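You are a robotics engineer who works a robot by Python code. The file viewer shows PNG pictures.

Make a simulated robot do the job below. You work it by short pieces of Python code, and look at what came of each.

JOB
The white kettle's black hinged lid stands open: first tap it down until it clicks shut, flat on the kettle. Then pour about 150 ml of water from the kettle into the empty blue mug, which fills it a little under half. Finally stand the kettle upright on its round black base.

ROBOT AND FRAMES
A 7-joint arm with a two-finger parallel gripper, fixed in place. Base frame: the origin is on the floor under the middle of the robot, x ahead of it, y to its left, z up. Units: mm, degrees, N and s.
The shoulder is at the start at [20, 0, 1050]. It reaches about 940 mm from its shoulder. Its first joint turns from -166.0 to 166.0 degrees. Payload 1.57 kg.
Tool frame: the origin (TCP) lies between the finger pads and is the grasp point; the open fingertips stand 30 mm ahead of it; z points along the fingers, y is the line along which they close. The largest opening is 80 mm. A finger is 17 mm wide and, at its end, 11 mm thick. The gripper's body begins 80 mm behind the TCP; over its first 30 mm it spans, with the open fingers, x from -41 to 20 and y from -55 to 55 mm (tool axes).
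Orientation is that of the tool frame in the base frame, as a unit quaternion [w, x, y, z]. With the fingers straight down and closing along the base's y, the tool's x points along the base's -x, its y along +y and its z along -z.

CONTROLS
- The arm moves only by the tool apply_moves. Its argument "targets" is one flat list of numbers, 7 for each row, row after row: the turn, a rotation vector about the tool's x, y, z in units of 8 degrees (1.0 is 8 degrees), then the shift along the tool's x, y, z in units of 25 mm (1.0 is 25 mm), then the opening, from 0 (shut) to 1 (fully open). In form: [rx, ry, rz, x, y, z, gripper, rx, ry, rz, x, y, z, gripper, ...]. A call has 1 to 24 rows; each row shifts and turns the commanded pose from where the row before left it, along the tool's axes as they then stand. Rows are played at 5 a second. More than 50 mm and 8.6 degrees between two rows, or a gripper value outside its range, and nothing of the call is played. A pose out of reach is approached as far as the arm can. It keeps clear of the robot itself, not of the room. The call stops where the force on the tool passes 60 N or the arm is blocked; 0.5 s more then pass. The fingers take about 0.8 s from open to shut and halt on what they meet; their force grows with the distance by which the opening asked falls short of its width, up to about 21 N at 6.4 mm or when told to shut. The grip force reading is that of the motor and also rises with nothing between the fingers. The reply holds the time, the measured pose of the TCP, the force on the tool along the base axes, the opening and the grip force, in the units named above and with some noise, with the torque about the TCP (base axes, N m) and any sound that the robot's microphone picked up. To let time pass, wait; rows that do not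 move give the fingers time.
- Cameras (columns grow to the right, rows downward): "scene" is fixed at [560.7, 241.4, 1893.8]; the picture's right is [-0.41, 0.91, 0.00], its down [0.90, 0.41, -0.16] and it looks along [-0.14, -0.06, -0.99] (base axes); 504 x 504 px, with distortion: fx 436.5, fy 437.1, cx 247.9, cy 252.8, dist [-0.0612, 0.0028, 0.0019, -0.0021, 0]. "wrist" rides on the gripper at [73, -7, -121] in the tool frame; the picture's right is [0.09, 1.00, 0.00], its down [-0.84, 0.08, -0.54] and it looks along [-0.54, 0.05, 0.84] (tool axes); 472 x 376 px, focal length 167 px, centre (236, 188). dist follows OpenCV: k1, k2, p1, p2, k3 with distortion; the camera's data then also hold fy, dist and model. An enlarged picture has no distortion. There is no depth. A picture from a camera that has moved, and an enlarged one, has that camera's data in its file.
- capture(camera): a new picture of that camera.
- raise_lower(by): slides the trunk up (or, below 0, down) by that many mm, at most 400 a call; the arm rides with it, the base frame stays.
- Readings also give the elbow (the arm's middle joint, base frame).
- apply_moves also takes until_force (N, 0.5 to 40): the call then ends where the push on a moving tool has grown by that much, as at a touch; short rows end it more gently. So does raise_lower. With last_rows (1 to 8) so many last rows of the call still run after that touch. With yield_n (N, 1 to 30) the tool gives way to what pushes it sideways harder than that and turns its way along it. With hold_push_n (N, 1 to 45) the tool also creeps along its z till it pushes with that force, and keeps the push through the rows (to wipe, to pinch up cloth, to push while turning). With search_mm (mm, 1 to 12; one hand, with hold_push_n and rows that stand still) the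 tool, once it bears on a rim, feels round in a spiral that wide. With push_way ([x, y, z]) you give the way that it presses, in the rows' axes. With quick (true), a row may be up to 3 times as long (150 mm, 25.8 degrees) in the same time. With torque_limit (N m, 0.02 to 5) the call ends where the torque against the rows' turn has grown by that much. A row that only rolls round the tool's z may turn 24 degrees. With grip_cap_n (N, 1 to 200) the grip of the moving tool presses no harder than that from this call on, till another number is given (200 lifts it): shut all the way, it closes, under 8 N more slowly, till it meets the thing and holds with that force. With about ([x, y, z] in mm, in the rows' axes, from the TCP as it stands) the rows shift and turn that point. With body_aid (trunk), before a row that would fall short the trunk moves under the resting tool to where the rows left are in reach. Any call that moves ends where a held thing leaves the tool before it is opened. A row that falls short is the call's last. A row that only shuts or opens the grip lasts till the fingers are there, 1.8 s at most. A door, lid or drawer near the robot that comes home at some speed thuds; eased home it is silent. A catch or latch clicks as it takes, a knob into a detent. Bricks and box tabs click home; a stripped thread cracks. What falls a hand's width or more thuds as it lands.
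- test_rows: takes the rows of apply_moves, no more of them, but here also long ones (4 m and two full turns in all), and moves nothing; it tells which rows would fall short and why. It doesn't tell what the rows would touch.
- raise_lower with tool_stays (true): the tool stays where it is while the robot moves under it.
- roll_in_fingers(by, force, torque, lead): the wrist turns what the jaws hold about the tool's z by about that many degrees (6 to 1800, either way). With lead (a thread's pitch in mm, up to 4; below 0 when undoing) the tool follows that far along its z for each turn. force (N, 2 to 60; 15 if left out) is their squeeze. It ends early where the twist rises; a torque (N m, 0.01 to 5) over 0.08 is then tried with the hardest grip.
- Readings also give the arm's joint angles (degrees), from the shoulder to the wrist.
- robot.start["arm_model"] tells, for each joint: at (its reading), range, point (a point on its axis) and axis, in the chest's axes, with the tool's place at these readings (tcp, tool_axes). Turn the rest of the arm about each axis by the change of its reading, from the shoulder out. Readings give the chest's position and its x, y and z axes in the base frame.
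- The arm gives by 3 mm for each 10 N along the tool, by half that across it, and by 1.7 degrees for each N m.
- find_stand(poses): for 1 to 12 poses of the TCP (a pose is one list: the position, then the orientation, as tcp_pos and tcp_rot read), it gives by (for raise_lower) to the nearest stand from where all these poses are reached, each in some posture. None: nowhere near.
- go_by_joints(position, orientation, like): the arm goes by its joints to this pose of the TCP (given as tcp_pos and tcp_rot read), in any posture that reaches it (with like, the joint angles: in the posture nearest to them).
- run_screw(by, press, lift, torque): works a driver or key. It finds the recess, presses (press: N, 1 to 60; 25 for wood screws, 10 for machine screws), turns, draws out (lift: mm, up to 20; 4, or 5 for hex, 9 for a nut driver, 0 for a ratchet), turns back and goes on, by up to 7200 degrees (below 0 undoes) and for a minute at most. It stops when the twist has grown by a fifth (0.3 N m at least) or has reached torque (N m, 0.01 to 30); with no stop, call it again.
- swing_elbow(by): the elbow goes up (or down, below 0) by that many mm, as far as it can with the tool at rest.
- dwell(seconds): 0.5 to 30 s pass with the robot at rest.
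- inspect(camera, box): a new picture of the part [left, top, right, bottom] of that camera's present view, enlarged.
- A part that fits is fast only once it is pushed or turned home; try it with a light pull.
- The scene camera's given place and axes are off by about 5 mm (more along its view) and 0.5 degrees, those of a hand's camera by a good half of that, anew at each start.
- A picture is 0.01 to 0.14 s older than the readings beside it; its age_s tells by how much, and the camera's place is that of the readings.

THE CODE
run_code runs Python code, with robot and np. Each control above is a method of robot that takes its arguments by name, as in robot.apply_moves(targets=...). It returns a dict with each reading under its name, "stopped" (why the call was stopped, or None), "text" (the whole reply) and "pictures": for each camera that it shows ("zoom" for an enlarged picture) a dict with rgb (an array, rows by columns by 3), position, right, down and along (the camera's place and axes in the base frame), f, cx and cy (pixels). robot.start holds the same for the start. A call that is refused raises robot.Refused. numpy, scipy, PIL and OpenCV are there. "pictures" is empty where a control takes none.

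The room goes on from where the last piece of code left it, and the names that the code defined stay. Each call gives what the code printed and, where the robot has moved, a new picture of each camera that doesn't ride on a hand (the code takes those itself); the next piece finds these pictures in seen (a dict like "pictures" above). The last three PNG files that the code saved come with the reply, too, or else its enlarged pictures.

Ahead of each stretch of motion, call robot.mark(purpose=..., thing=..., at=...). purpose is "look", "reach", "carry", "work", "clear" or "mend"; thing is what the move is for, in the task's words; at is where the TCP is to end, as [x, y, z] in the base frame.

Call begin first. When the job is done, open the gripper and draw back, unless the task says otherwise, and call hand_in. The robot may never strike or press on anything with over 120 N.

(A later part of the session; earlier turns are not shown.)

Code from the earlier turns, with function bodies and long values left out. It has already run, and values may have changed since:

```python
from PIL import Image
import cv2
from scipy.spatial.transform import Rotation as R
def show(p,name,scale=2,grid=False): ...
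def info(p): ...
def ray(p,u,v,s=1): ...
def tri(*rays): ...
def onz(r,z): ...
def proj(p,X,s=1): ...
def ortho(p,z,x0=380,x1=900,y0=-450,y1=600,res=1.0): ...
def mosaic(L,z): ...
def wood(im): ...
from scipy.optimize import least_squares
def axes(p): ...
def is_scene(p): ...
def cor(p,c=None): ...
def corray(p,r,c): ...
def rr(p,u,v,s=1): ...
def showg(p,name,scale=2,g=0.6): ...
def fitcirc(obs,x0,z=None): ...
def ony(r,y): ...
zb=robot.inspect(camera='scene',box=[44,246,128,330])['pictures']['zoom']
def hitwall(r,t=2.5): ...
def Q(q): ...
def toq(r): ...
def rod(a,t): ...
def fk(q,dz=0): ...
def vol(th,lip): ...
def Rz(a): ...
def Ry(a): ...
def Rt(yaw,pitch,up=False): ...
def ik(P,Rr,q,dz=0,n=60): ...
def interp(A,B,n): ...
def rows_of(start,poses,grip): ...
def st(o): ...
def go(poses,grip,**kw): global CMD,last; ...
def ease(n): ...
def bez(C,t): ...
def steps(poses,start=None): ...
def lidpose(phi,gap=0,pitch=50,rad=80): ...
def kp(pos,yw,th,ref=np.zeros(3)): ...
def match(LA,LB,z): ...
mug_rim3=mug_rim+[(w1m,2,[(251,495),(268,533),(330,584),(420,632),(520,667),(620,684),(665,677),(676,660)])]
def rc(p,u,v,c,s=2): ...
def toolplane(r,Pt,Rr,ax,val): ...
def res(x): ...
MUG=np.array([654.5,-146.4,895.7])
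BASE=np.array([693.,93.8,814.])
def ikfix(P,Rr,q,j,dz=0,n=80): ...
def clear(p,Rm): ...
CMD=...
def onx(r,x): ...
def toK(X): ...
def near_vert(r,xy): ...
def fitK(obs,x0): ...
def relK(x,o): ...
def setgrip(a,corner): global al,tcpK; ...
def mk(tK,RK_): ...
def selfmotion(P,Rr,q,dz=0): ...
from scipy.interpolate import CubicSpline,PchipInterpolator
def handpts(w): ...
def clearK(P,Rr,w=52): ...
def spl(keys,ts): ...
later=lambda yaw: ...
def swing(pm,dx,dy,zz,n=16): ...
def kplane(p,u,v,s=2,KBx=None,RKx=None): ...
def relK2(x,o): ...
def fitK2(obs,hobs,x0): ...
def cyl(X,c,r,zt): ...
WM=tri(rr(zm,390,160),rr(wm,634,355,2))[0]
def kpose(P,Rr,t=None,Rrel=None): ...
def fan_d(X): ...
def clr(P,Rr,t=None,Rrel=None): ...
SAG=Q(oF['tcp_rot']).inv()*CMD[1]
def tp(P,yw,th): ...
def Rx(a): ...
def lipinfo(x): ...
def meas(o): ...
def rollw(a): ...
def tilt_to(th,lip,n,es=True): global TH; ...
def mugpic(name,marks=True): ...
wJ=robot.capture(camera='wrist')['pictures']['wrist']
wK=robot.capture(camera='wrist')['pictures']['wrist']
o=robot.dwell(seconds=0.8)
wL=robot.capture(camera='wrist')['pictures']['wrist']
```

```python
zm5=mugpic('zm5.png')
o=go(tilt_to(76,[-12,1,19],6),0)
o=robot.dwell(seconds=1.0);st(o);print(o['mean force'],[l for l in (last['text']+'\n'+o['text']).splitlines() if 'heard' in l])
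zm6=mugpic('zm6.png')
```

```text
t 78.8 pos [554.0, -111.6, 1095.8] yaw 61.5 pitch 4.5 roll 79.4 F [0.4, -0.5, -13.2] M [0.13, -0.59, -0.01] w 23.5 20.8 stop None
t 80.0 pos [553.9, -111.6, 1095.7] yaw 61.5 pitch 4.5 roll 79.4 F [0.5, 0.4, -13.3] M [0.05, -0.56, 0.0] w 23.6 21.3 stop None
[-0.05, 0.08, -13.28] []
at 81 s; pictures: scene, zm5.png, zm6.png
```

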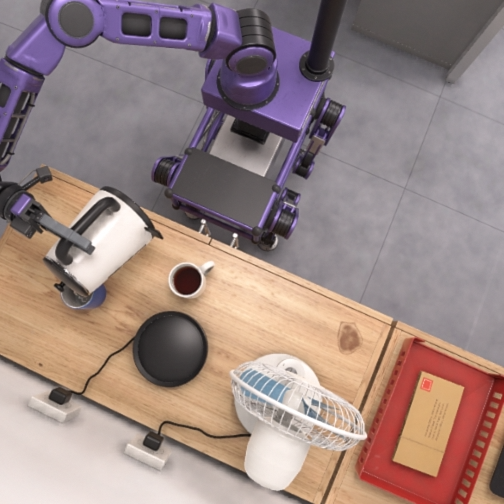

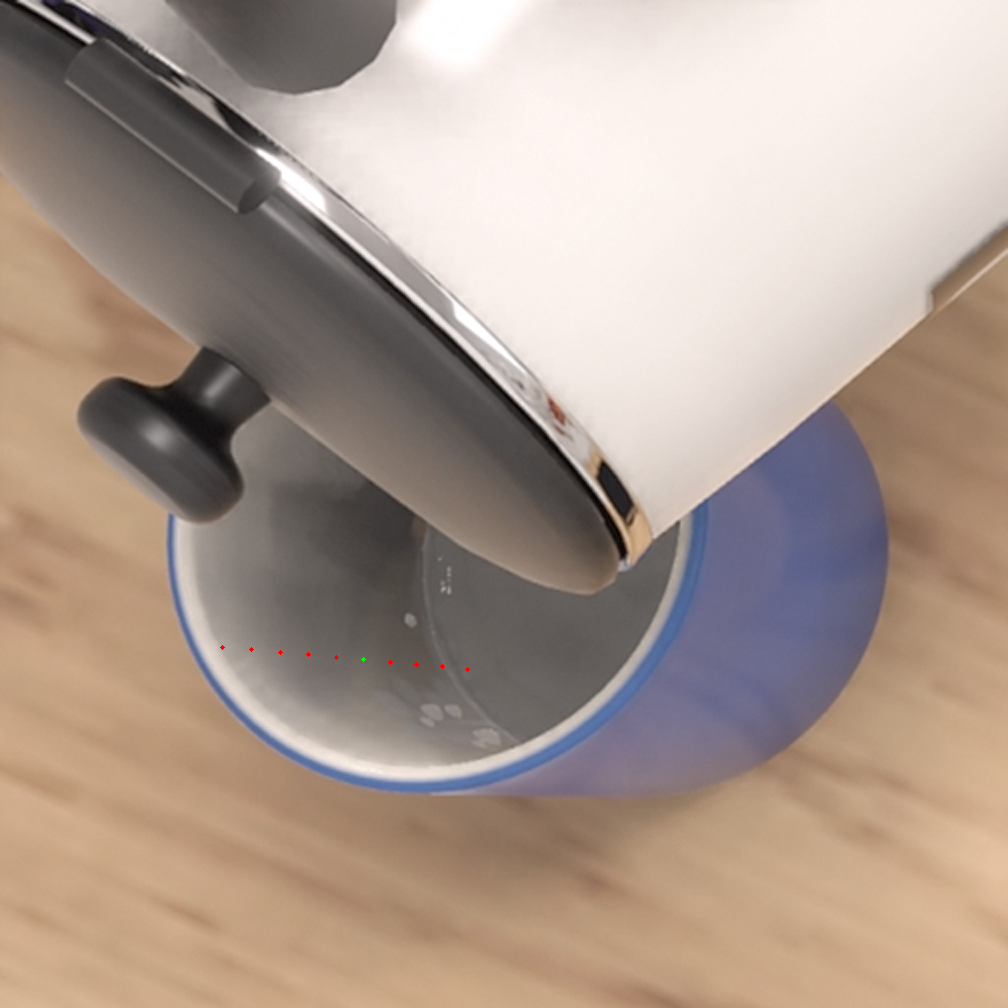

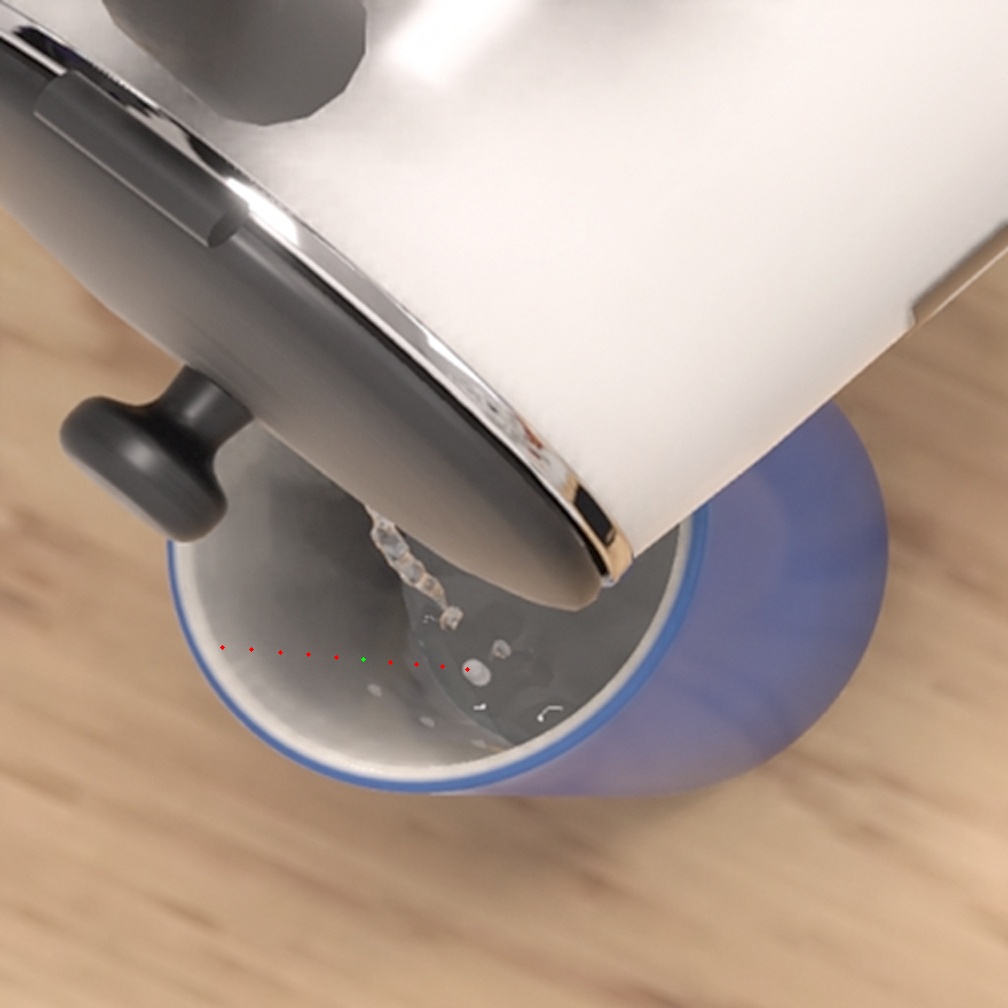

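```python
zm7=mugpic('zm7.png')
def mugzoom(name):
    z_=robot.inspect(camera='scene',box=[58,274,98,314])['pictures']['zoom']
    a=np.clip((z_['rgb'].astype(float)-35)*1.9,0,255).astype(np.uint8)
    Image.fromarray(cv2.resize(a,None,fx=2,fy=2,interpolation=cv2.INTER_CUBIC)).save(name);return z_
zn7=mugzoom('zn7.png')
print('inner rim',fitcirc([(zb,2,[(221,555),(238,484),(285,413),(345,374),(420,359),(490,371),(552,415),(588,490),(588,560),(562,630),(510,687),(450,720),(390,727),(320,710),(262,665),(232,612)])],[655,-146,36],894))
print('outer rim',fitcirc(mug_rim3,[655,-146,40,895])[0])
def onwall(p,pts,r):
    out=[]
    for u,v in pts:
        o_,d=rr(p,u,v,2);a=d[:2]@d[:2];b=2*d[:2]@(o_[:2]-MUG[:2]);c=((o_[:2]-MUG[:2])**2).sum()-r*r
        t=(-b+np.sqrt(max(b*b-4*a*c,0)))/(2*a);out.append(round(float((o_+t*d)[2]),1))
    return out
def fitlevel(p,pts):
    s_=least_squares(lambda x:[np.linalg.norm(onz(rr(p,u,v,2),x[0])[:2]-MUG[:2])-x[1] for u,v in pts],[820,35]);return s_.x,np.abs(s_.fun).max().round(2)
print('floor',fitlevel(zb,[(540,412),(480,438),(435,484),(410,540),(407,595),(425,655),(470,705)]))
```

```text
inner rim (array([ 654.8, -146.9,   35.9]), array([ 0.4, -0.3, -0.2, -0.2, -0.2,  0.3,  0.5,  0.2, -0.3, -0.3, -0.3,
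        0.2,  0.1,  0. ,  0. ,  0.1]))
outer rim [ 654.5 -146.4   39.9  895.7]
floor (array([808.3,  34.3]), np.float64(0.13))
at 86 s; pictures: zm7.png, zn7.png
```

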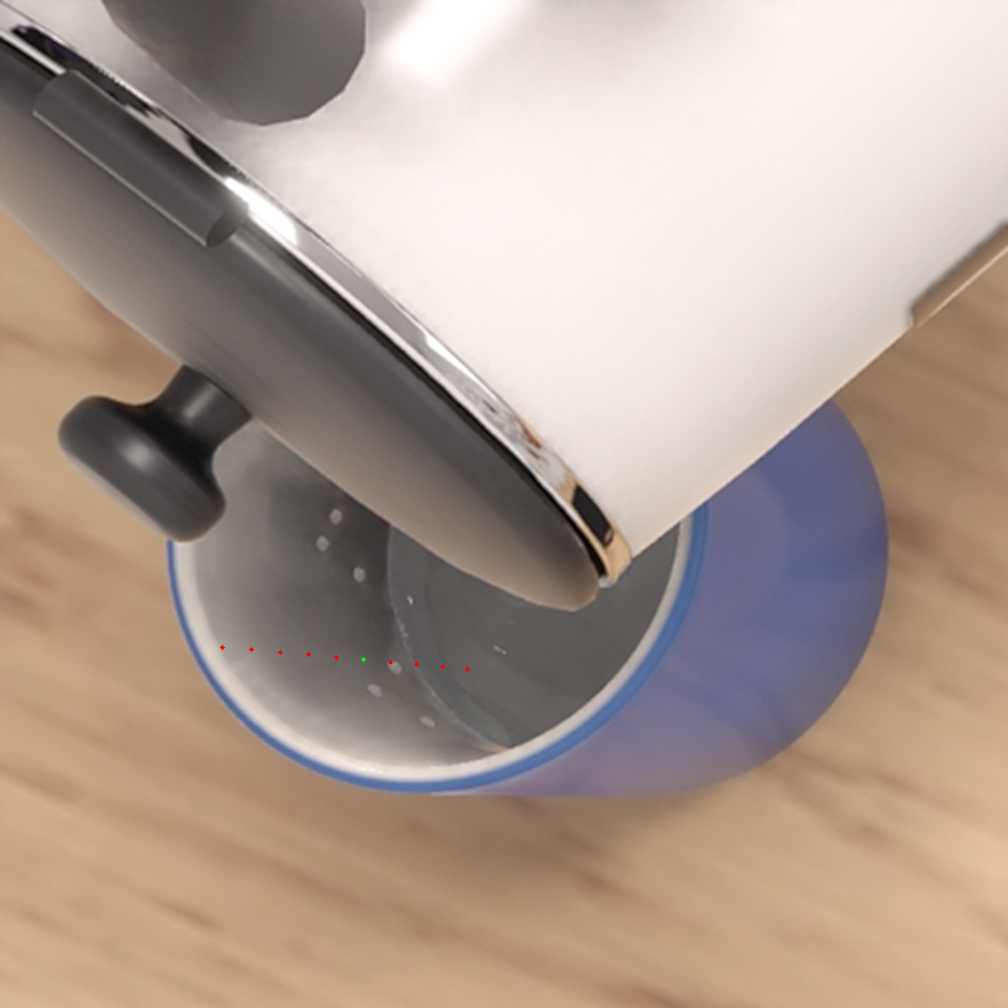

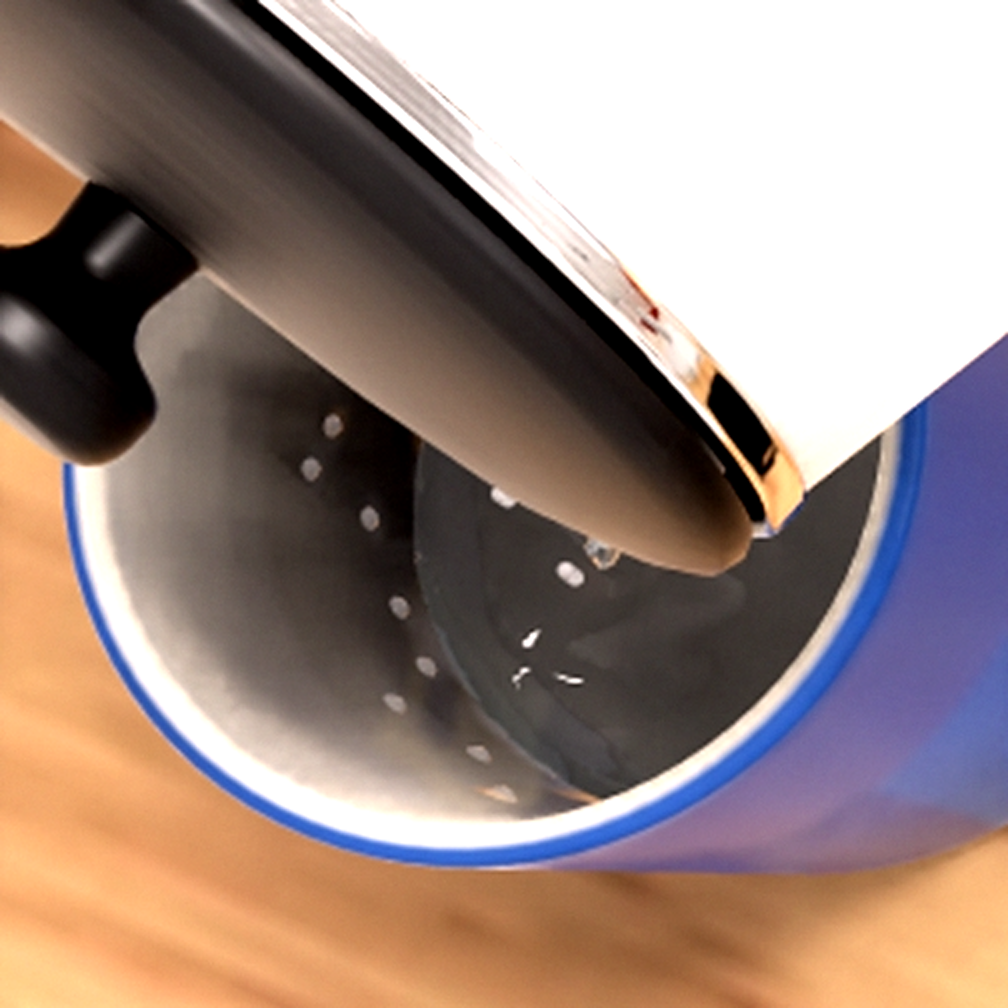

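```python
print(fitlevel(zn7,[(420,442),(413,500),(417,560),(440,635),(485,712),(540,767),(592,798)]))
poses=tilt_to(79.2,[-18,2,18],8);print(robot.test_rows(targets=rows_of(CMD,poses,0))['text'])
o=go(poses,0)
o=robot.dwell(seconds=2.0);st(o);print(o['mean force'],[l for l in (last['text']+'\n'+o['text']).splitlines() if 'heard' in l])
zm8=mugpic('zm8.png');zn8=mugzoom('zn8.png')
```

```text
(array([826.7,  35. ]), np.float64(0.15))
every row is in reach
t 91.9 pos [558.0, -112.4, 1099.3] yaw 52.3 pitch 4.6 roll 82.7 F [-0.1, -1.0, -13.9] M [0.05, -0.58, 0.02] w 24.1 21.3 stop None
t 94.2 pos [557.9, -112.3, 1099.3] yaw 52.3 pitch 4.6 roll 82.7 F [0.0, 1.0, -12.2] M [0.05, -0.63, 0.03] w 24.1 21.0 stop None
[-0.01, -0.11, -12.66] []
at 95 s; pictures: scene, zm8.png, zn8.png
```

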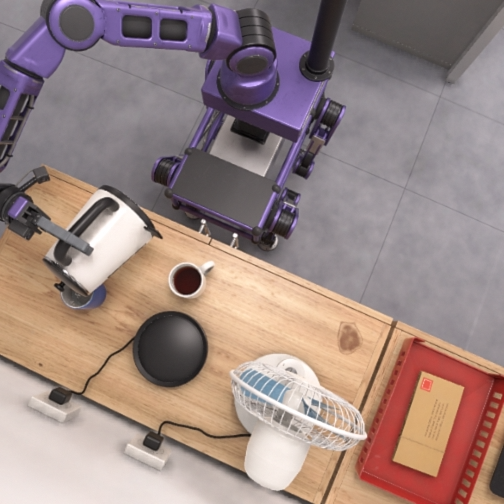

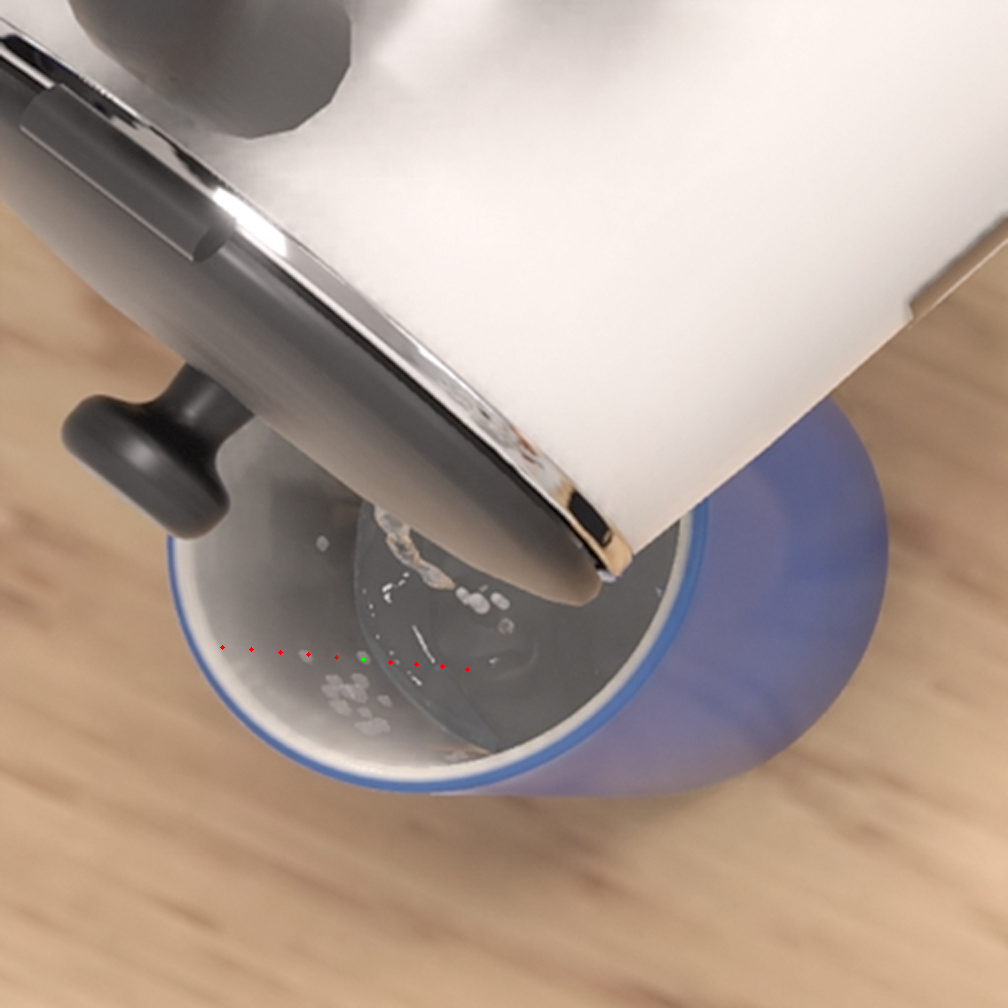

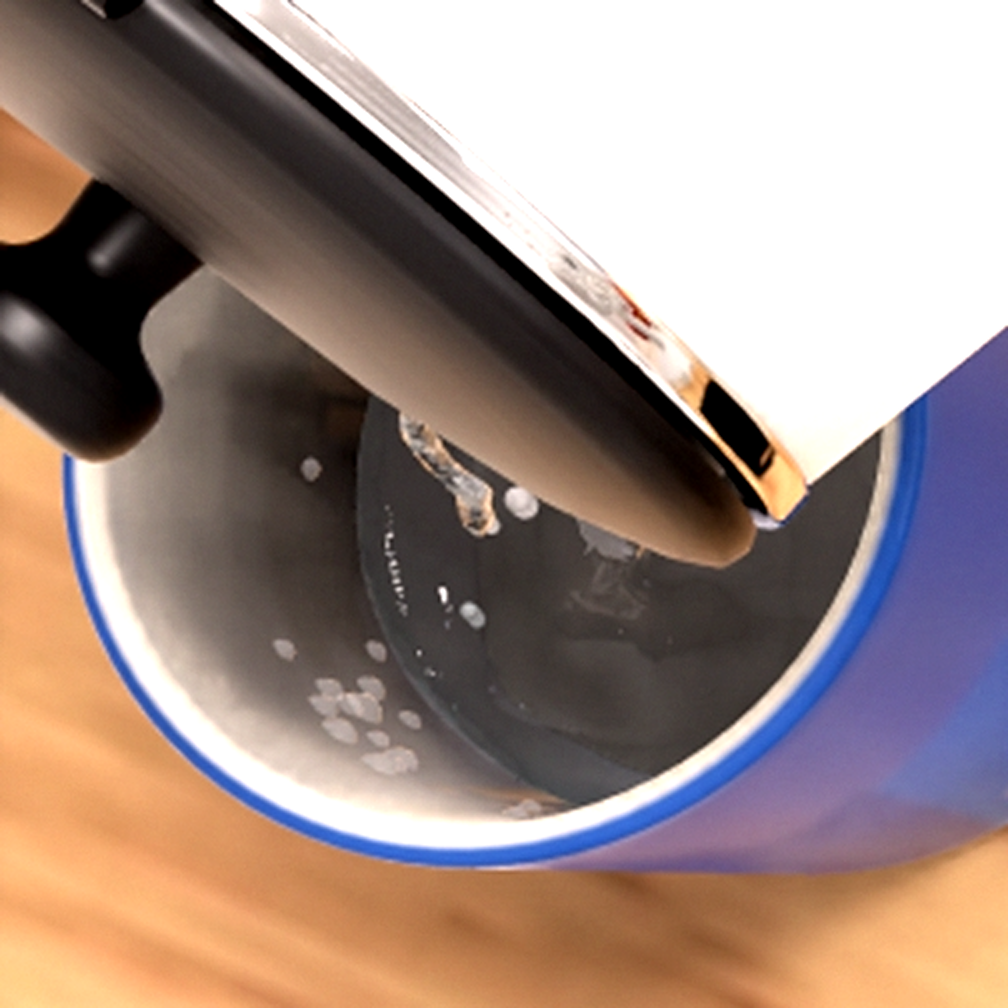

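```python
print(fitlevel(zn8,[(368,402),(356,460),(356,530),(372,600),(405,670),(460,738),(520,780)]))
zn9=mugzoom('zn9.png')
```

```text
(array([842.5,  34.4]), np.float64(0.14))
at 100 s; pictures: zn9.png
```

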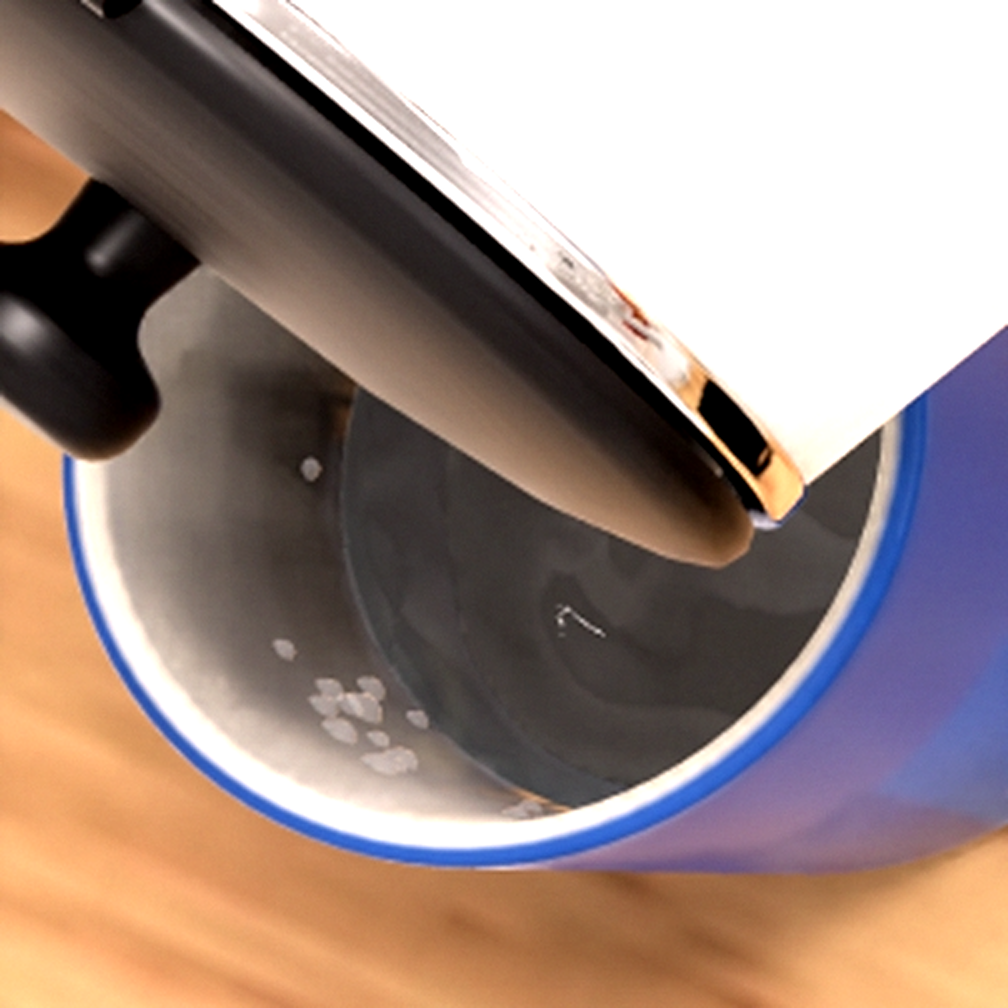

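```python
pts=[(357,390),(343,450),(342,520),(355,590),(385,660),(440,733),(500,779),(560,805)]
print(fitlevel(zn9,pts),onwall(zn9,pts,35))
o=go(tilt_to(80.0,[-19,2,18],3),0)
o=robot.dwell(seconds=2.5);st(o);print(o['mean force'])
zn10=mugzoom('zn10.png')
wM=robot.capture(camera='wrist')['pictures']['wrist'];show(wM,'wM.png')
```

```text
(array([845.1,  34.7]), np.float64(0.16)) [844.1, 844.6, 844.5, 844.5, 844.4, 844.5, 844.1, 841.3]
t 104.9 pos [560.8, -112.2, 1100.0] yaw 48.4 pitch 4.9 roll 83.3 F [-0.1, 0.6, -12.6] M [0.07, -0.63, 0.01] w 24.3 21.0 stop None
t 107.7 pos [560.8, -112.2, 1100.0] yaw 48.4 pitch 4.9 roll 83.3 F [0.2, -0.2, -12.0] M [0.04, -0.63, -0.01] w 24.3 20.8 stop None
[0.03, 0.05, -12.37]
at 109 s; pictures: scene, zn10.png, wM.png
```

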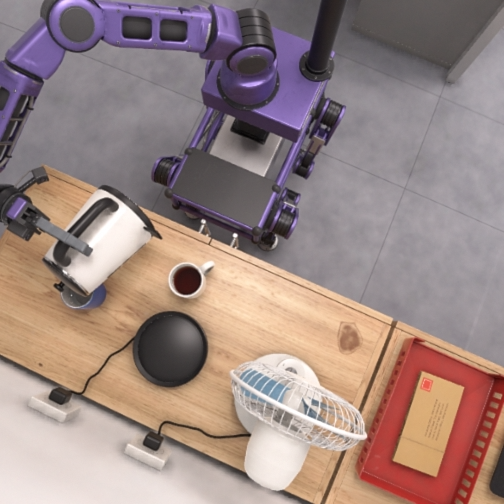

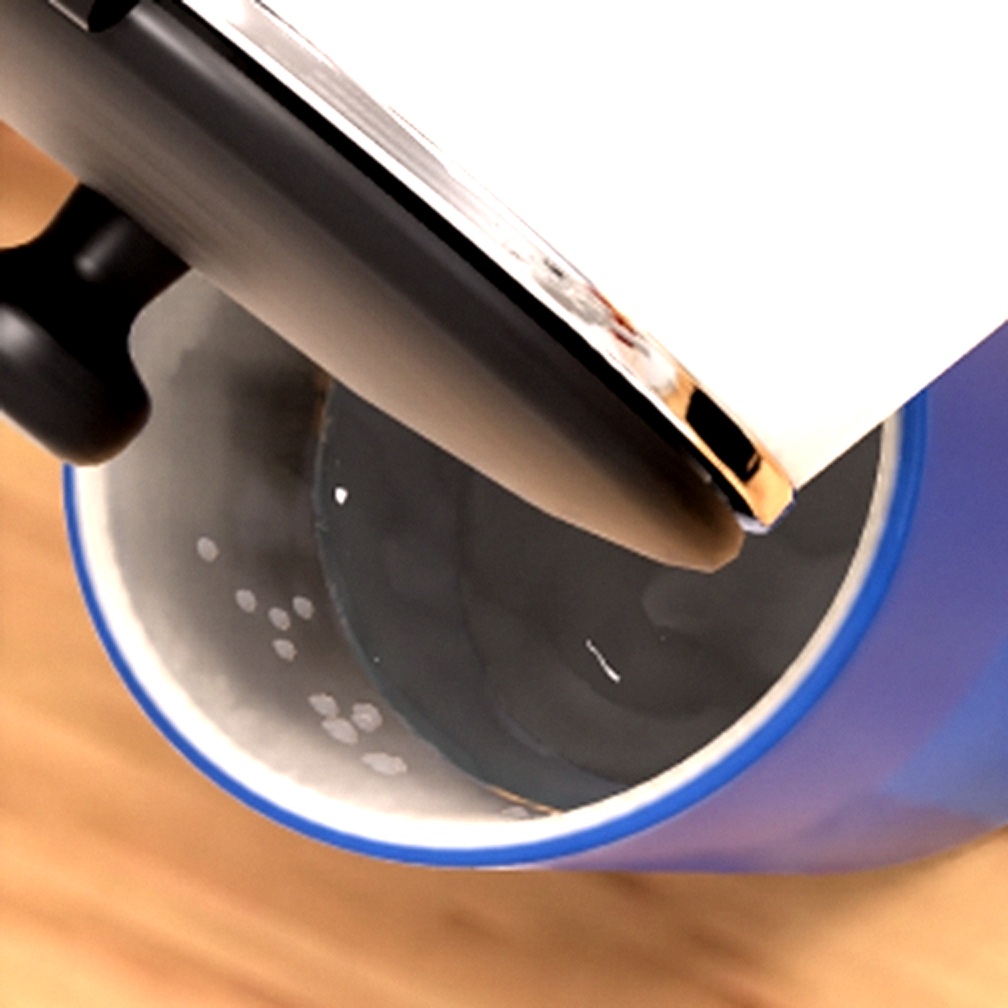

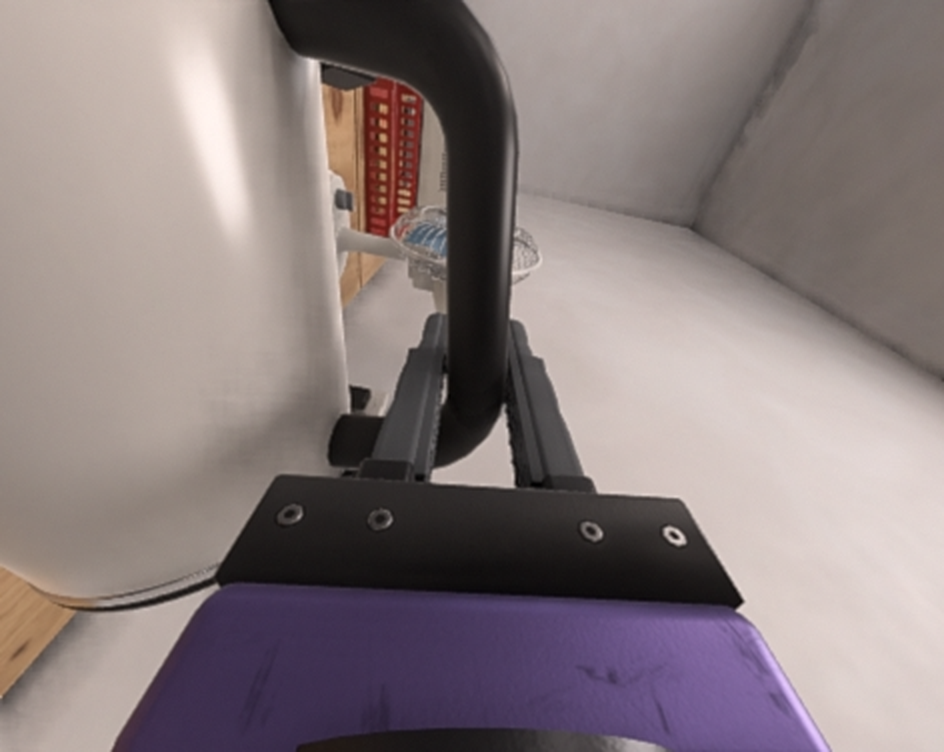

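```python
pts=[(331,385),(319,460),(321,540),(340,615),(378,687),(440,752),(500,790)]
print(fitlevel(zn10,pts),onwall(zn10,pts,35))
tU=np.array([-117,15,149.]);RU=R.from_rotvec(np.radians([4,-24,-1.5]))*Rt(90,12)
for psi in (-30,-45,-55,-62,-70,-80):
    P=BASE+Rz(psi).apply(tU);r=Rz(psi)*RU
    Hh=P-55*r.apply([0,0,1])+r.apply(handpts(56));H0=P+r.apply(handpts(56))
    print(psi,P,clr(P,r,tU,RU),clr(P+[0,0,40],r,tU,RU),'retreat',round(min(cyl(Hh,WM[:2],42,888),cyl(Hh,[478,98],22,880))),'open fan',round(fan_d(H0)))
```

```text
(array([850.3,  35. ]), np.float64(0.11)) [850.4, 850.0, 850.2, 850.4, 850.7, 850.4, 849.9]
-30 [599.2 165.3 963. ] [0, 122, 59, 14] [35, 122, 56, 54] retreat 17 open fan 74
-45 [620.9 187.1 963. ] [0, 122, 52, 14] [35, 122, 32, 54] retreat 2 open fan 49
-55 [638.2 198.2 963. ] [0, 121, 44, 14] [37, 121, 23, 54] retreat 2 open fan 41
-62 [651.3 204.1 963. ] [8, 122, 41, 14] [41, 122, 19, 54] retreat 11 open fan 37
-70 [667.1 208.9 963. ] [18, 121, 39, 14] [41, 121, 17, 54] retreat 17 open fan 35
-80 [687.5 211.6 963. ] [29, 122, 9, 14] [41, 122, 9, 54] retreat 28 open fan 9
at 109 s; pictures: none, as the robot has not moved
```

```python
PSI=-64
Rfin=Rz(PSI)*RU*SAG;Pfin=BASE+Rz(PSI).apply(tU)+[0,-22,48]
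Rbase=Rz(11)*CMD[1];Rbase=Ry(-83.5)*Rbase
corr=((Rz(PSI)*Ry(-25)*Rbase).inv()*Rfin).as_rotvec();print(np.degrees(corr),Pfin)
keys=np.array([[0,*CMD[0],-11,83.5],[.25,510,-99,1118,-13,57],[.5,525,-35,1142,-29,13],[.76,612,112,1098,-54,-18],[1,*Pfin,PSI,-25]])
f=CubicSpline(keys[:,0],keys[:,1:],bc_type='clamped');tt=np.linspace(0,1,25)[1:];V=f(tt)
poses=[(v[:3],Rz(v[3])*Ry(v[4])*Rbase*R.from_rotvec(corr*e_)) for v,e_ in zip(V,ease(24))]
q=np.array(o['joint angles'])
for p,v in zip(poses,V):
    ph=np.interp(v[4],[-25,0,15,40,58,83.5],[24,19,13,-3,-4,-8])
    c=np.min([clr(*p,tU,R.from_rotvec(np.radians([4,-(ph+d_),-2]))*Rt(90,12)) for d_ in ((-6,0,8) if v[4]<45 else (0,))],axis=0)
    q,e=ik(*p,q);print(p[0],round(v[4]),c,q.round(0),round(e,1))
print(steps(poses),robot.test_rows(targets=rows_of(CMD,poses,0))['text'])
Pseat=BASE+Rz(PSI).apply(tU)
print(robot.test_rows(targets=rows_of(CMD,poses[1::2]+[(Pseat,Rfin),(Pseat-60*Rfin.apply([0,0,1]),Rfin),(Pseat-100*Rfin.apply([0,0,1])+[0,0,100],Rfin)],0))['text'])
```

```text
[-0.9  2.6 -0.9] [ 655.2  183.5 1011. ]
[ 557.4 -111.  1101.6] 83 [ 85  27 281  74] [  58.   57.   46.   72. -136.  -93.  151.] 0.0
[ 550.2 -110.2 1103.3] 80 [ 84  32 283  72] [  59.   56.   46.   74. -136.  -92.  147.] 0.0
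[ 540.3 -108.7 1105.8] 76 [ 84  42 285  70] [  61.   54.   47.   77. -136.  -91.  143.] 0.0
[ 529.3 -106.4 1109.2] 70 [ 82  48 286  69] [  63.   53.   49.   80. -136.  -90.  137.] 0.0
[ 518.6 -103.3 1113.3] 64 [ 78  51 284  69] [  66.   51.   50.   84. -136.  -88.  130.] 0.0
[ 510.  -99. 1118.] 57 [ 74  54 279  72] [  69.   49.   52.   88. -136.  -85.  122.] 0.0
[ 504.7  -93.5 1123.1] 50 [ 70  52 271  78] [  71.   47.   54.   91. -135.  -82.  115.] 0.0
[ 502.9  -86.5 1128.2] 42 [ 66  29 260  83] [  74.   45.   57.   95. -134.  -79.  107.] 0.0
[ 504.2  -77.5 1133.1] 35 [ 63  28 249  90] [  76.   44.   59.   98. -132.  -74.   99.] 0.0
[ 508.5  -66.2 1137.3] 27 [ 61  26 233  96] [  78.   42.   62.  102. -130.  -69.   91.] 0.0
[ 515.5  -52.1 1140.3] 20 [ 62  29 216 102] [  80.   41.   65.  106. -126.  -62.   83.] 0.0
[ 525.  -35. 1142.] 13 [ 66  33 197 107] [  81.   40.   69.  109. -122.  -55.   74.] 0.0
[ 536.7  -14.6 1141.8] 7 [ 75  35 180 113] [  82.   40.   73.  113. -117.  -46.   64.] 0.0
[ 550.2    8.4 1139.5] 1 [ 83  40 161 117] [  81.   42.   77.  116. -110.  -36.   53.] 0.0
[ 564.7   32.9 1134.7] -5 [ 88  46 147 121] [ 79.  47.  82. 119. -99. -24.  36.] 0.0
[ 579.7   58.1 1127. ] -10 [ 82  50 136 122] [ 75.  50.  84. 121. -70. -17.   3.] 0.0
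[ 594.6   83.  1116.3] -14 [ 68  56 124 119] [ 65.  39.  73. 122. -50. -28. -11.] 0.0
[ 608.8  106.6 1102. ] -17 [ 54  60  98 112] [ 54.  34.  63. 122. -36. -34. -22.] 0.0
[ 621.7  128.1 1084.1] -20 [ 38  65  76 101] [ 43.  34.  56. 122. -25. -39. -31.] 0.0
[ 632.9  146.7 1064.1] -22 [25 67 58 86] [ 34.  35.  50. 121. -16. -43. -39.] 0.0
[ 642.2  162.1 1044.5] -23 [24 73 45 69] [ 28.  38.  46. 119. -10. -46. -45.] 0.0
[ 649.2  173.7 1027.5] -24 [29 80 38 55] [ 24.  41.  44. 118.  -6. -49. -48.] 0.0
[ 653.6  181.  1015.5] -25 [33 85 36 44] [ 21.  43.  43. 117.  -4. -51. -51.] 0.0
[ 655.2  183.5 1011. ] -25 [34 88 35 40] [ 20.  43.  43. 116.  -4. -52. -51.] 0.0
(np.float64(8.0), np.float64(31.0)) every row is in reach
every row is in reach
at 114 s; pictures: scene
```

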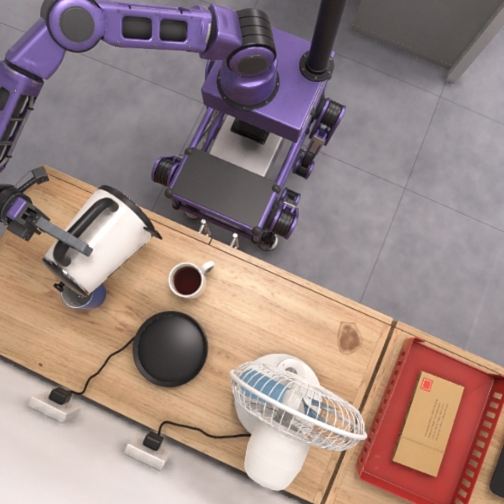

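```python
keys=np.array([[0,*CMD[0],-11,83.5],[.33,508,-99,1120,-13,57],[.66,522,-40,1145,-24,8],[1,580,75,1112,-38,-24]])
f=CubicSpline(keys[:,0],keys[:,1:],bc_type='clamped');V=f(tt)
poses=[(v[:3],Rz(v[3])*Ry(v[4])*Rbase*R.from_rotvec(corr*e_)) for v,e_ in zip(V,ease(24))]
C=[]
for p,v in zip(poses,V):
    ph=np.interp(v[4],[-25,0,15,40,58,83.5],[24,19,13,-3,-4,-8])
    C.append(np.min([clr(*p,tU,R.from_rotvec(np.radians([4,-(ph+d_),-2]))*Rt(90,12)) for d_ in ((-6,0,8) if v[4]<45 else (0,))],axis=0))
t=robot.test_rows(targets=rows_of(CMD,poses,0))['text'];print(np.min(C,axis=0),steps(poses),t)
if t.startswith('every') and np.min(C)>20 and steps(poses)[0]<8.6:
    robot.mark(purpose='carry',thing='kettle onto its base',at=Pseat.tolist())
    o=go(poses,0);print(o['text'])
    wN=robot.capture(camera='wrist')['pictures']['wrist'];show(wN,'wN.png')
    zN=robot.inspect(camera='scene',box=[50,220,220,390])['pictures']['zoom']; showg(zN,'zN.png',g=0.7)
```

```text
[ 69  26 134  69] (np.float64(6.6), np.float64(21.7)) every row is in reach
t 123.8 pos [581.0, 73.6, 1110.7] yaw 49.7 pitch 7.1 roll -23.6 F [0.3, -0.6, -12.0] M [0.92, 0.87, -0.01] w 32.3 20.5 stop None
clock: 123.8
tcp_pos: [581.0, 73.6, 1110.7]
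tcp_rot: [0.649, -0.432, 0.612, 0.131]
contact_force: [0.3, -0.6, -12.0]
moment: [0.92, 0.87, -0.01]
grip_width: 32.3
gripper_force: 20.5
joint angles: [72.4, 69.4, 91.8, 118.4, -122.9, -1.8, 27.9]
elbow: [155.5, -311.5, 1175.5]
joints allow a turn about the tool's z of: [360.0, -240.0]
trunk travel left (down, up): [-64.0, 51.0]
chest position: [1.2, 1.2, 1049.9]
chest axes: [[1.0, 0.0, -0.0009], [0.0, 1.0, 0.0], [0.0009, 0.0, 1.0]]
at 124 s; pictures: scene, wN.png, zN.png
```

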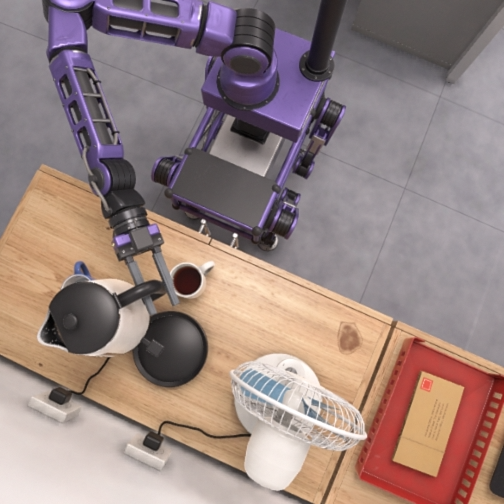

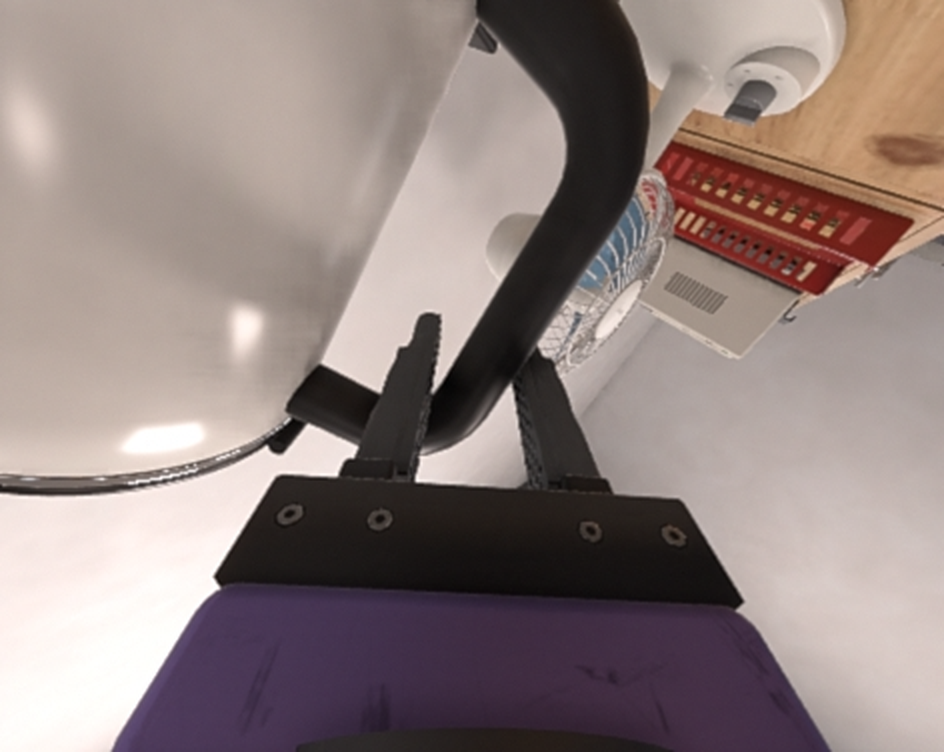

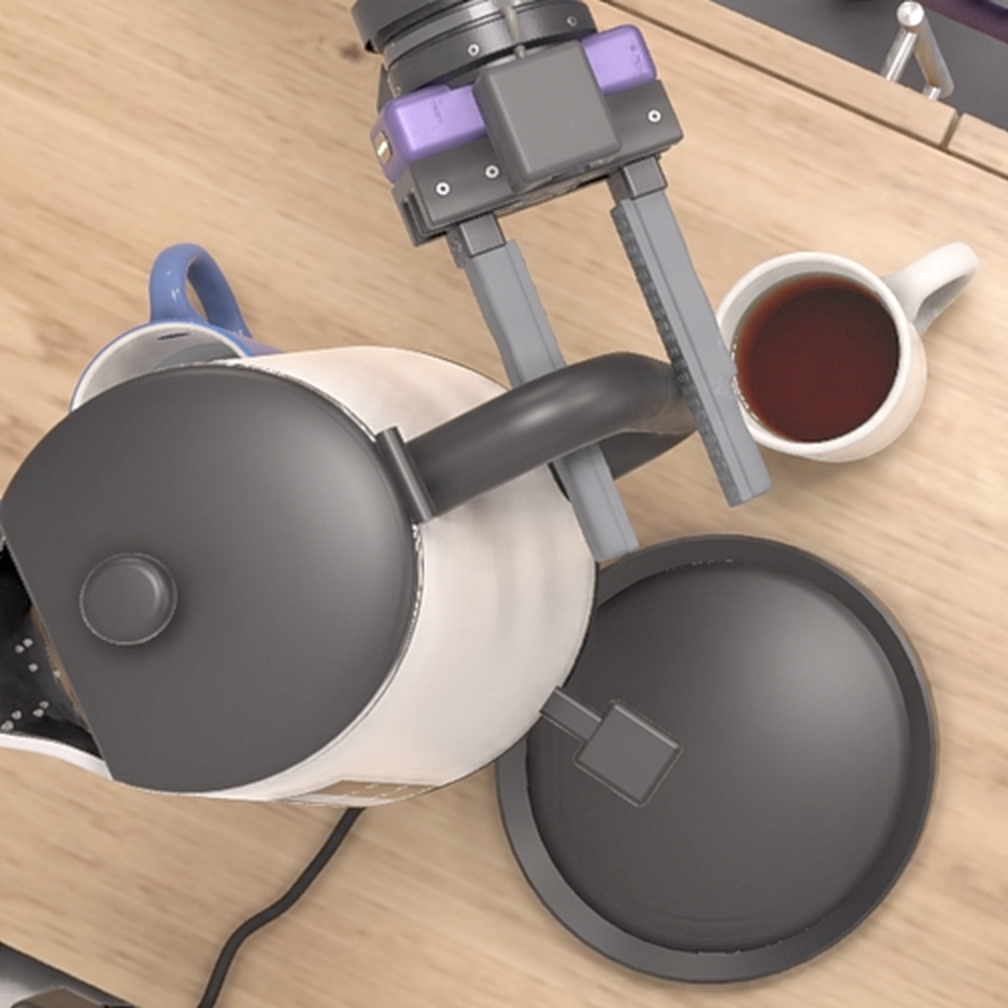

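```python
xN,e=fitK2([(zN,'knob',128,599),(zN,'lidR',1,528),(zN,'lidL',112,780),(zN,'hinge',411,473),(zN,'swo',682,746),(zN,'swo2',641,808),(zN,'swi',614,699)],[(wN,*uv) for uv in [(567,155),(649,125),(505,280),(572,293),(438,388),(535,85),(622,15),(323,364),(330,434)]],[660,-10,960,-38,0,0]);print(xN,e);tN,RN=relK2(xN,o)
Pm,Rm=meas(o);SAG=Rm.inv()*CMD[1];print(np.degrees(SAG.as_rotvec()),CMD[0]-Pm)
for PSI in (-55,-64):
    Pseat=BASE+Rz(PSI).apply(tN);Rfin=Rz(PSI)*RN*SAG;Ph=Pseat+[0,0,22]
    rv=(CMD[1].inv()*Rfin).as_rotvec()
    poses=[(bez([CMD[0],[620,140,1085],Ph+[-4,-8,45],Ph],t),CMD[1]*R.from_rotvec(rv*t)) for t in ease(18)]
    q=np.array(o['joint angles'])
    for p in poses:
        q,e=ik(*p,q)
        if PSI==-64: print(p[0],clr(*p,tN,RN*SAG),q.round(0),round(e,1),fk(q)[2][3].round())
    print(PSI,steps(poses),robot.test_rows(targets=rows_of(CMD,poses+[(Pseat,Rfin),(Pseat-60*Rfin.apply([0,0,1]),Rfin),(Pseat-100*Rfin.apply([0,0,1])+[0,0,100],Rfin)],0))['text'])
```

```text
[666.3 -21.7 972.6 -38.7  -2.7  -2.2] 2.182935911378877
tcpK [-119.4   15.6  144.7] rel rot [  6.  -20.9  -1.2] front edge z 976.3
[ 0.3 -0.  -0.5] [-1.   1.4  1.3]
-55 (np.float64(1.4), np.float64(17.4)) every row is in reach
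[ 581.1   76.7 1111.3] [92, 82, 132, 168] [  72.   71.   93.  119. -123.    0.   27.] 0.0 [ 160. -313. 1169.]
[ 584.1   81.7 1109.1] [90, 80, 126, 166] [  71.   73.   94.  119. -124.    3.   27.] 0.0 [ 168. -314. 1155.]
[ 588.7   89.3 1105.5] [86, 78, 117, 163] [  69.   77.   95.  119. -126.    8.   26.] 0.0 [ 179. -315. 1134.]
[ 594.7   99.3 1100.3] [81, 75, 106, 157] [  67.   82.   97.  119. -128.   13.   26.] 0.0 [ 195. -313. 1107.]
[ 601.5  110.9 1093.6] [75, 73, 93, 150] [  64.   86.   99.  120. -132.   19.   26.] 0.0 [ 212. -307. 1079.]
[ 608.9  123.7 1085.3] [68, 74, 79, 142] [  61.   91.  100.  119. -137.   25.   28.] 0.0 [ 229. -297. 1052.]
[ 616.5  137.1 1075.6] [61, 76, 65, 132] [  58.   95.  101.  119. -142.   29.   29.] 0.0 [ 245. -284. 1027.]
[ 623.9  150.3 1064.7] [55, 81, 53, 121] [  54.   98.  101.  119. -148.   34.   31.] 0.0 [ 259. -270. 1005.]
[ 630.8  162.9 1053.1] [49, 88, 41, 109] [  51.  101.  102.  118. -153.   38.   32.] 0.0 [ 271. -254.  985.]
[ 637.   174.3 1041.1] [47, 96, 32, 97] [  48.  104.  102.  118. -158.   41.   34.] 0.0 [ 281. -239.  967.]
[ 642.3  184.1 1029.1] [45, 103, 25, 85] [  46.  107.  101.  117. -162.   44.   35.] 0.0 [ 288. -224.  951.]
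[ 646.5  192.1 1017.7] [44, 109, 22, 74] [  42.  115.  106.  116. -164.   48.   28.] 3.4 [ 289. -196.  904.]
[ 649.7  198.2 1007.3] [39, 115, 20, 63] [  40.  118.  107.  116. -164.   50.   27.] 19.7 [ 291. -181.  890.]
[651.9 202.6 998.3] [31, 118, 21, 54] [  39.  118.  106.  115. -164.   51.   30.] 38.6 [ 294. -177.  889.]
[653.4 205.4 990.9] [27, 121, 22, 46] [  39.  118.  105.  115. -164.   53.   32.] 54.9 [ 296. -174.  889.]
[654.2 207.  985.3] [24, 122, 24, 41] [  38.  118.  104.  115. -164.   53.   34.] 67.8 [ 296. -172.  888.]
[654.6 207.8 981.9] [21, 122, 25, 37] [  38.  118.  103.  115. -164.   54.   36.] 76.1 [ 297. -171.  888.]
[654.7 208.  980.7] [20, 122, 26, 36] [  38.  118.  103.  115. -164.   54.   36.] 79.0 [ 297. -171.  888.]
-64 (np.float64(2.1), np.float64(18.7)) every row is in reach
at 124 s; pictures: scene
```

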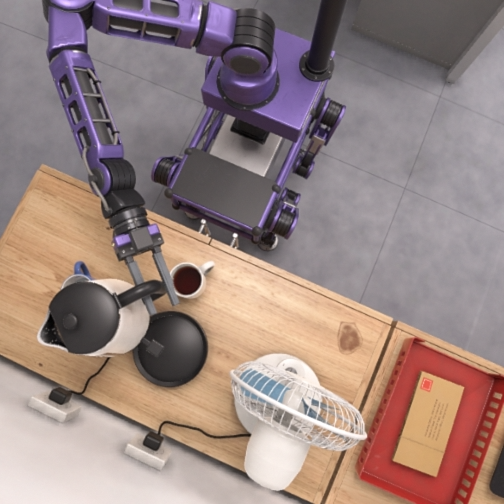

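```python
robot.mark(purpose='carry',thing='kettle onto its base',at=Pseat.tolist())
o=robot.swing_elbow(by=130);print(o['text']);st(o)
Pm,Rm=meas(o);print(np.degrees((Rm.inv()*CMD[1]).as_rotvec()),CMD[0]-Pm)
q=np.array(o['joint angles'])
for p in poses:
    q,e=ik(*p,q);print(p[0],q.round(0),round(e,1),fk(q)[2][3].round())
print(robot.test_rows(targets=rows_of(CMD,poses+[(Pseat,Rfin),(Pseat-60*Rfin.apply([0,0,1]),Rfin),(Pseat-100*Rfin.apply([0,0,1])+[0,0,100],Rfin)],0))['text'])
```

```text
clock: 125.6
tcp_pos: [581.4, 74.8, 1112.7]
tcp_rot: [0.65, -0.433, 0.612, 0.127]
contact_force: [-0.1, -0.5, -12.2]
moment: [0.98, 0.88, 0.01]
grip_width: 32.8
gripper_force: 21.5
joint angles: [68.6, 44.6, 73.9, 118.5, -83.8, -27.2, 3.2]
elbow: [147.3, -227.2, 1298.9]
trunk travel left (down, up): [-64.0, 51.0]
chest position: [1.2, 1.3, 1050.3]
chest axes: [[1.0, 0.0, -0.0008], [0.0, 1.0, -0.0001], [0.0008, 0.0001, 1.0]]
t 125.6 pos [581.4, 74.8, 1112.7] yaw 49.5 pitch 7.1 roll -24.0 F [-0.1, -0.5, -12.2] M [0.98, 0.88, 0.01] w 32.8 21.5 stop None
[ 0.1 -0.1 -0.1] [-1.4  0.2 -0.7]
[ 581.1   76.7 1111.3] [ 69.  45.  74. 119. -82. -27.   1.] 0.0 [ 149. -229. 1299.]
[ 584.1   81.7 1109.1] [ 68.  45.  74. 119. -79. -27.  -2.] 0.0 [ 154. -228. 1298.]
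[ 588.7   89.3 1105.5] [ 66.  45.  73. 119. -73. -26.  -7.] 0.0 [ 161. -223. 1298.]
[ 594.7   99.3 1100.3] [ 63.  44.  71. 119. -65. -27. -13.] 0.0 [ 171. -215. 1300.]
[ 601.5  110.9 1093.6] [ 59.  43.  68. 120. -58. -29. -19.] 0.0 [ 183. -201. 1303.]
[ 608.9  123.7 1085.3] [ 54.  42.  65. 119. -50. -32. -24.] 0.0 [ 197. -185. 1307.]
[ 616.5  137.1 1075.6] [ 49.  42.  61. 119. -43. -34. -29.] 0.0 [ 212. -169. 1308.]
[ 623.9  150.3 1064.7] [ 44.  42.  58. 119. -36. -37. -33.] 0.0 [ 226. -153. 1306.]
[ 630.8  162.9 1053.1] [ 39.  42.  55. 118. -29. -40. -37.] 0.0 [ 241. -138. 1302.]
[ 637.   174.3 1041.1] [ 34.  43.  52. 118. -24. -43. -41.] 0.0 [ 255. -124. 1297.]
[ 642.3  184.1 1029.1] [ 30.  45.  50. 117. -19. -45. -44.] 0.0 [ 268. -113. 1290.]
[ 646.5  192.1 1017.7] [ 27.  46.  48. 116. -15. -48. -46.] 0.0 [ 280. -102. 1282.]
[ 649.7  198.2 1007.3] [ 25.  47.  47. 116. -12. -50. -48.] 0.0 [ 289.  -94. 1275.]
[651.9 202.6 998.3] [ 23.  49.  46. 115. -10. -53. -50.] 0.0 [ 297.  -87. 1268.]
[653.4 205.4 990.9] [ 21.  50.  46. 115.  -8. -54. -51.] 0.0 [ 303.  -82. 1263.]
[654.2 207.  985.3] [ 20.  51.  45. 115.  -7. -56. -52.] 0.0 [ 307.  -78. 1259.]
[654.6 207.8 981.9] [ 20.  51.  45. 114.  -6. -57. -52.] 0.0 [ 310.  -76. 1256.]
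[654.7 208.  980.7] [ 19.  51.  45. 114.  -6. -57. -52.] 0.0 [ 310.  -75. 1255.]
every row is in reach
at 126 s; pictures: scene
```

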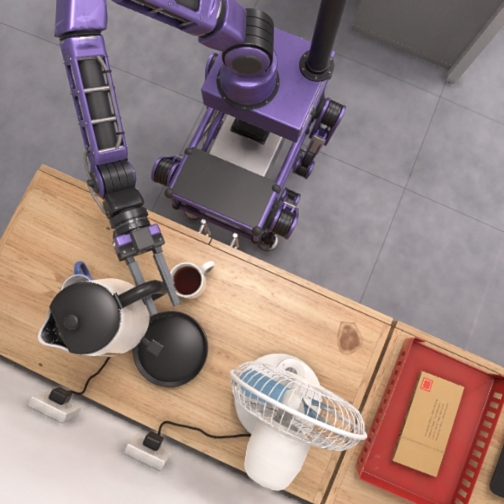

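```python
PSI=-62
RN2=Ry(-0.8)*RN
Pseat=BASE+Rz(PSI).apply(tN);Rfin=Rz(PSI)*RN2;Ph=Pseat+[0,0,20]
rv=(CMD[1].inv()*Rfin).as_rotvec()
poses=[(bez([CMD[0],[618,125,1075],Ph+[-6,-14,32],Ph],t),CMD[1]*R.from_rotvec(rv*t)) for t in ease(16)]
C=np.min([clr(*p,tN,RN2) for p in poses],axis=0);t=robot.test_rows(targets=rows_of(CMD,poses,0))['text'];print(C,t)
if t.startswith('every') and C.min()>12:
    o=go(poses,0);print(o['text'],Ph)
    wO=robot.capture(camera='wrist')['pictures']['wrist'];show(wO,'wO.png')
    zO=robot.inspect(camera='scene',box=[105,280,245,420])['pictures']['zoom']; showg(zO,'zO.png',g=0.7)
    zn11=robot.inspect(camera='scene',box=[44,246,128,330])['pictures']['zoom']; show(zn11,'zn11.png')
```

```text
[18 64 26 34] every row is in reach
t 129.1 pos [650.2, 207.0, 978.0] yaw 25.5 pitch 5.0 roll -21.1 F [-0.5, 0.5, -12.2] M [1.18, 0.39, 0.01] w 33.3 20.6 stop None
clock: 129.1
tcp_pos: [650.2, 207.0, 978.0]
tcp_rot: [0.676, -0.281, 0.682, 0.014]
contact_force: [-0.5, 0.5, -12.2]
moment: [1.18, 0.39, 0.01]
grip_width: 33.3
gripper_force: 20.6
joint angles: [21.5, 52.0, 45.8, 114.8, -9.2, -55.6, -51.8]
elbow: [309.6, -82.8, 1250.6]
joints allow a turn about the tool's z of: [310.0, -260.0]
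trunk travel left (down, up): [-64.0, 51.0]
chest position: [1.3, 1.3, 1050.3]
chest axes: [[1.0, 0.0, -0.0009], [0.0, 1.0, -0.0001], [0.0009, 0.0001, 1.0]] [650.7 206.6 978.7]
at 129 s; pictures: scene, wO.png, zO.png, zn11.png
```

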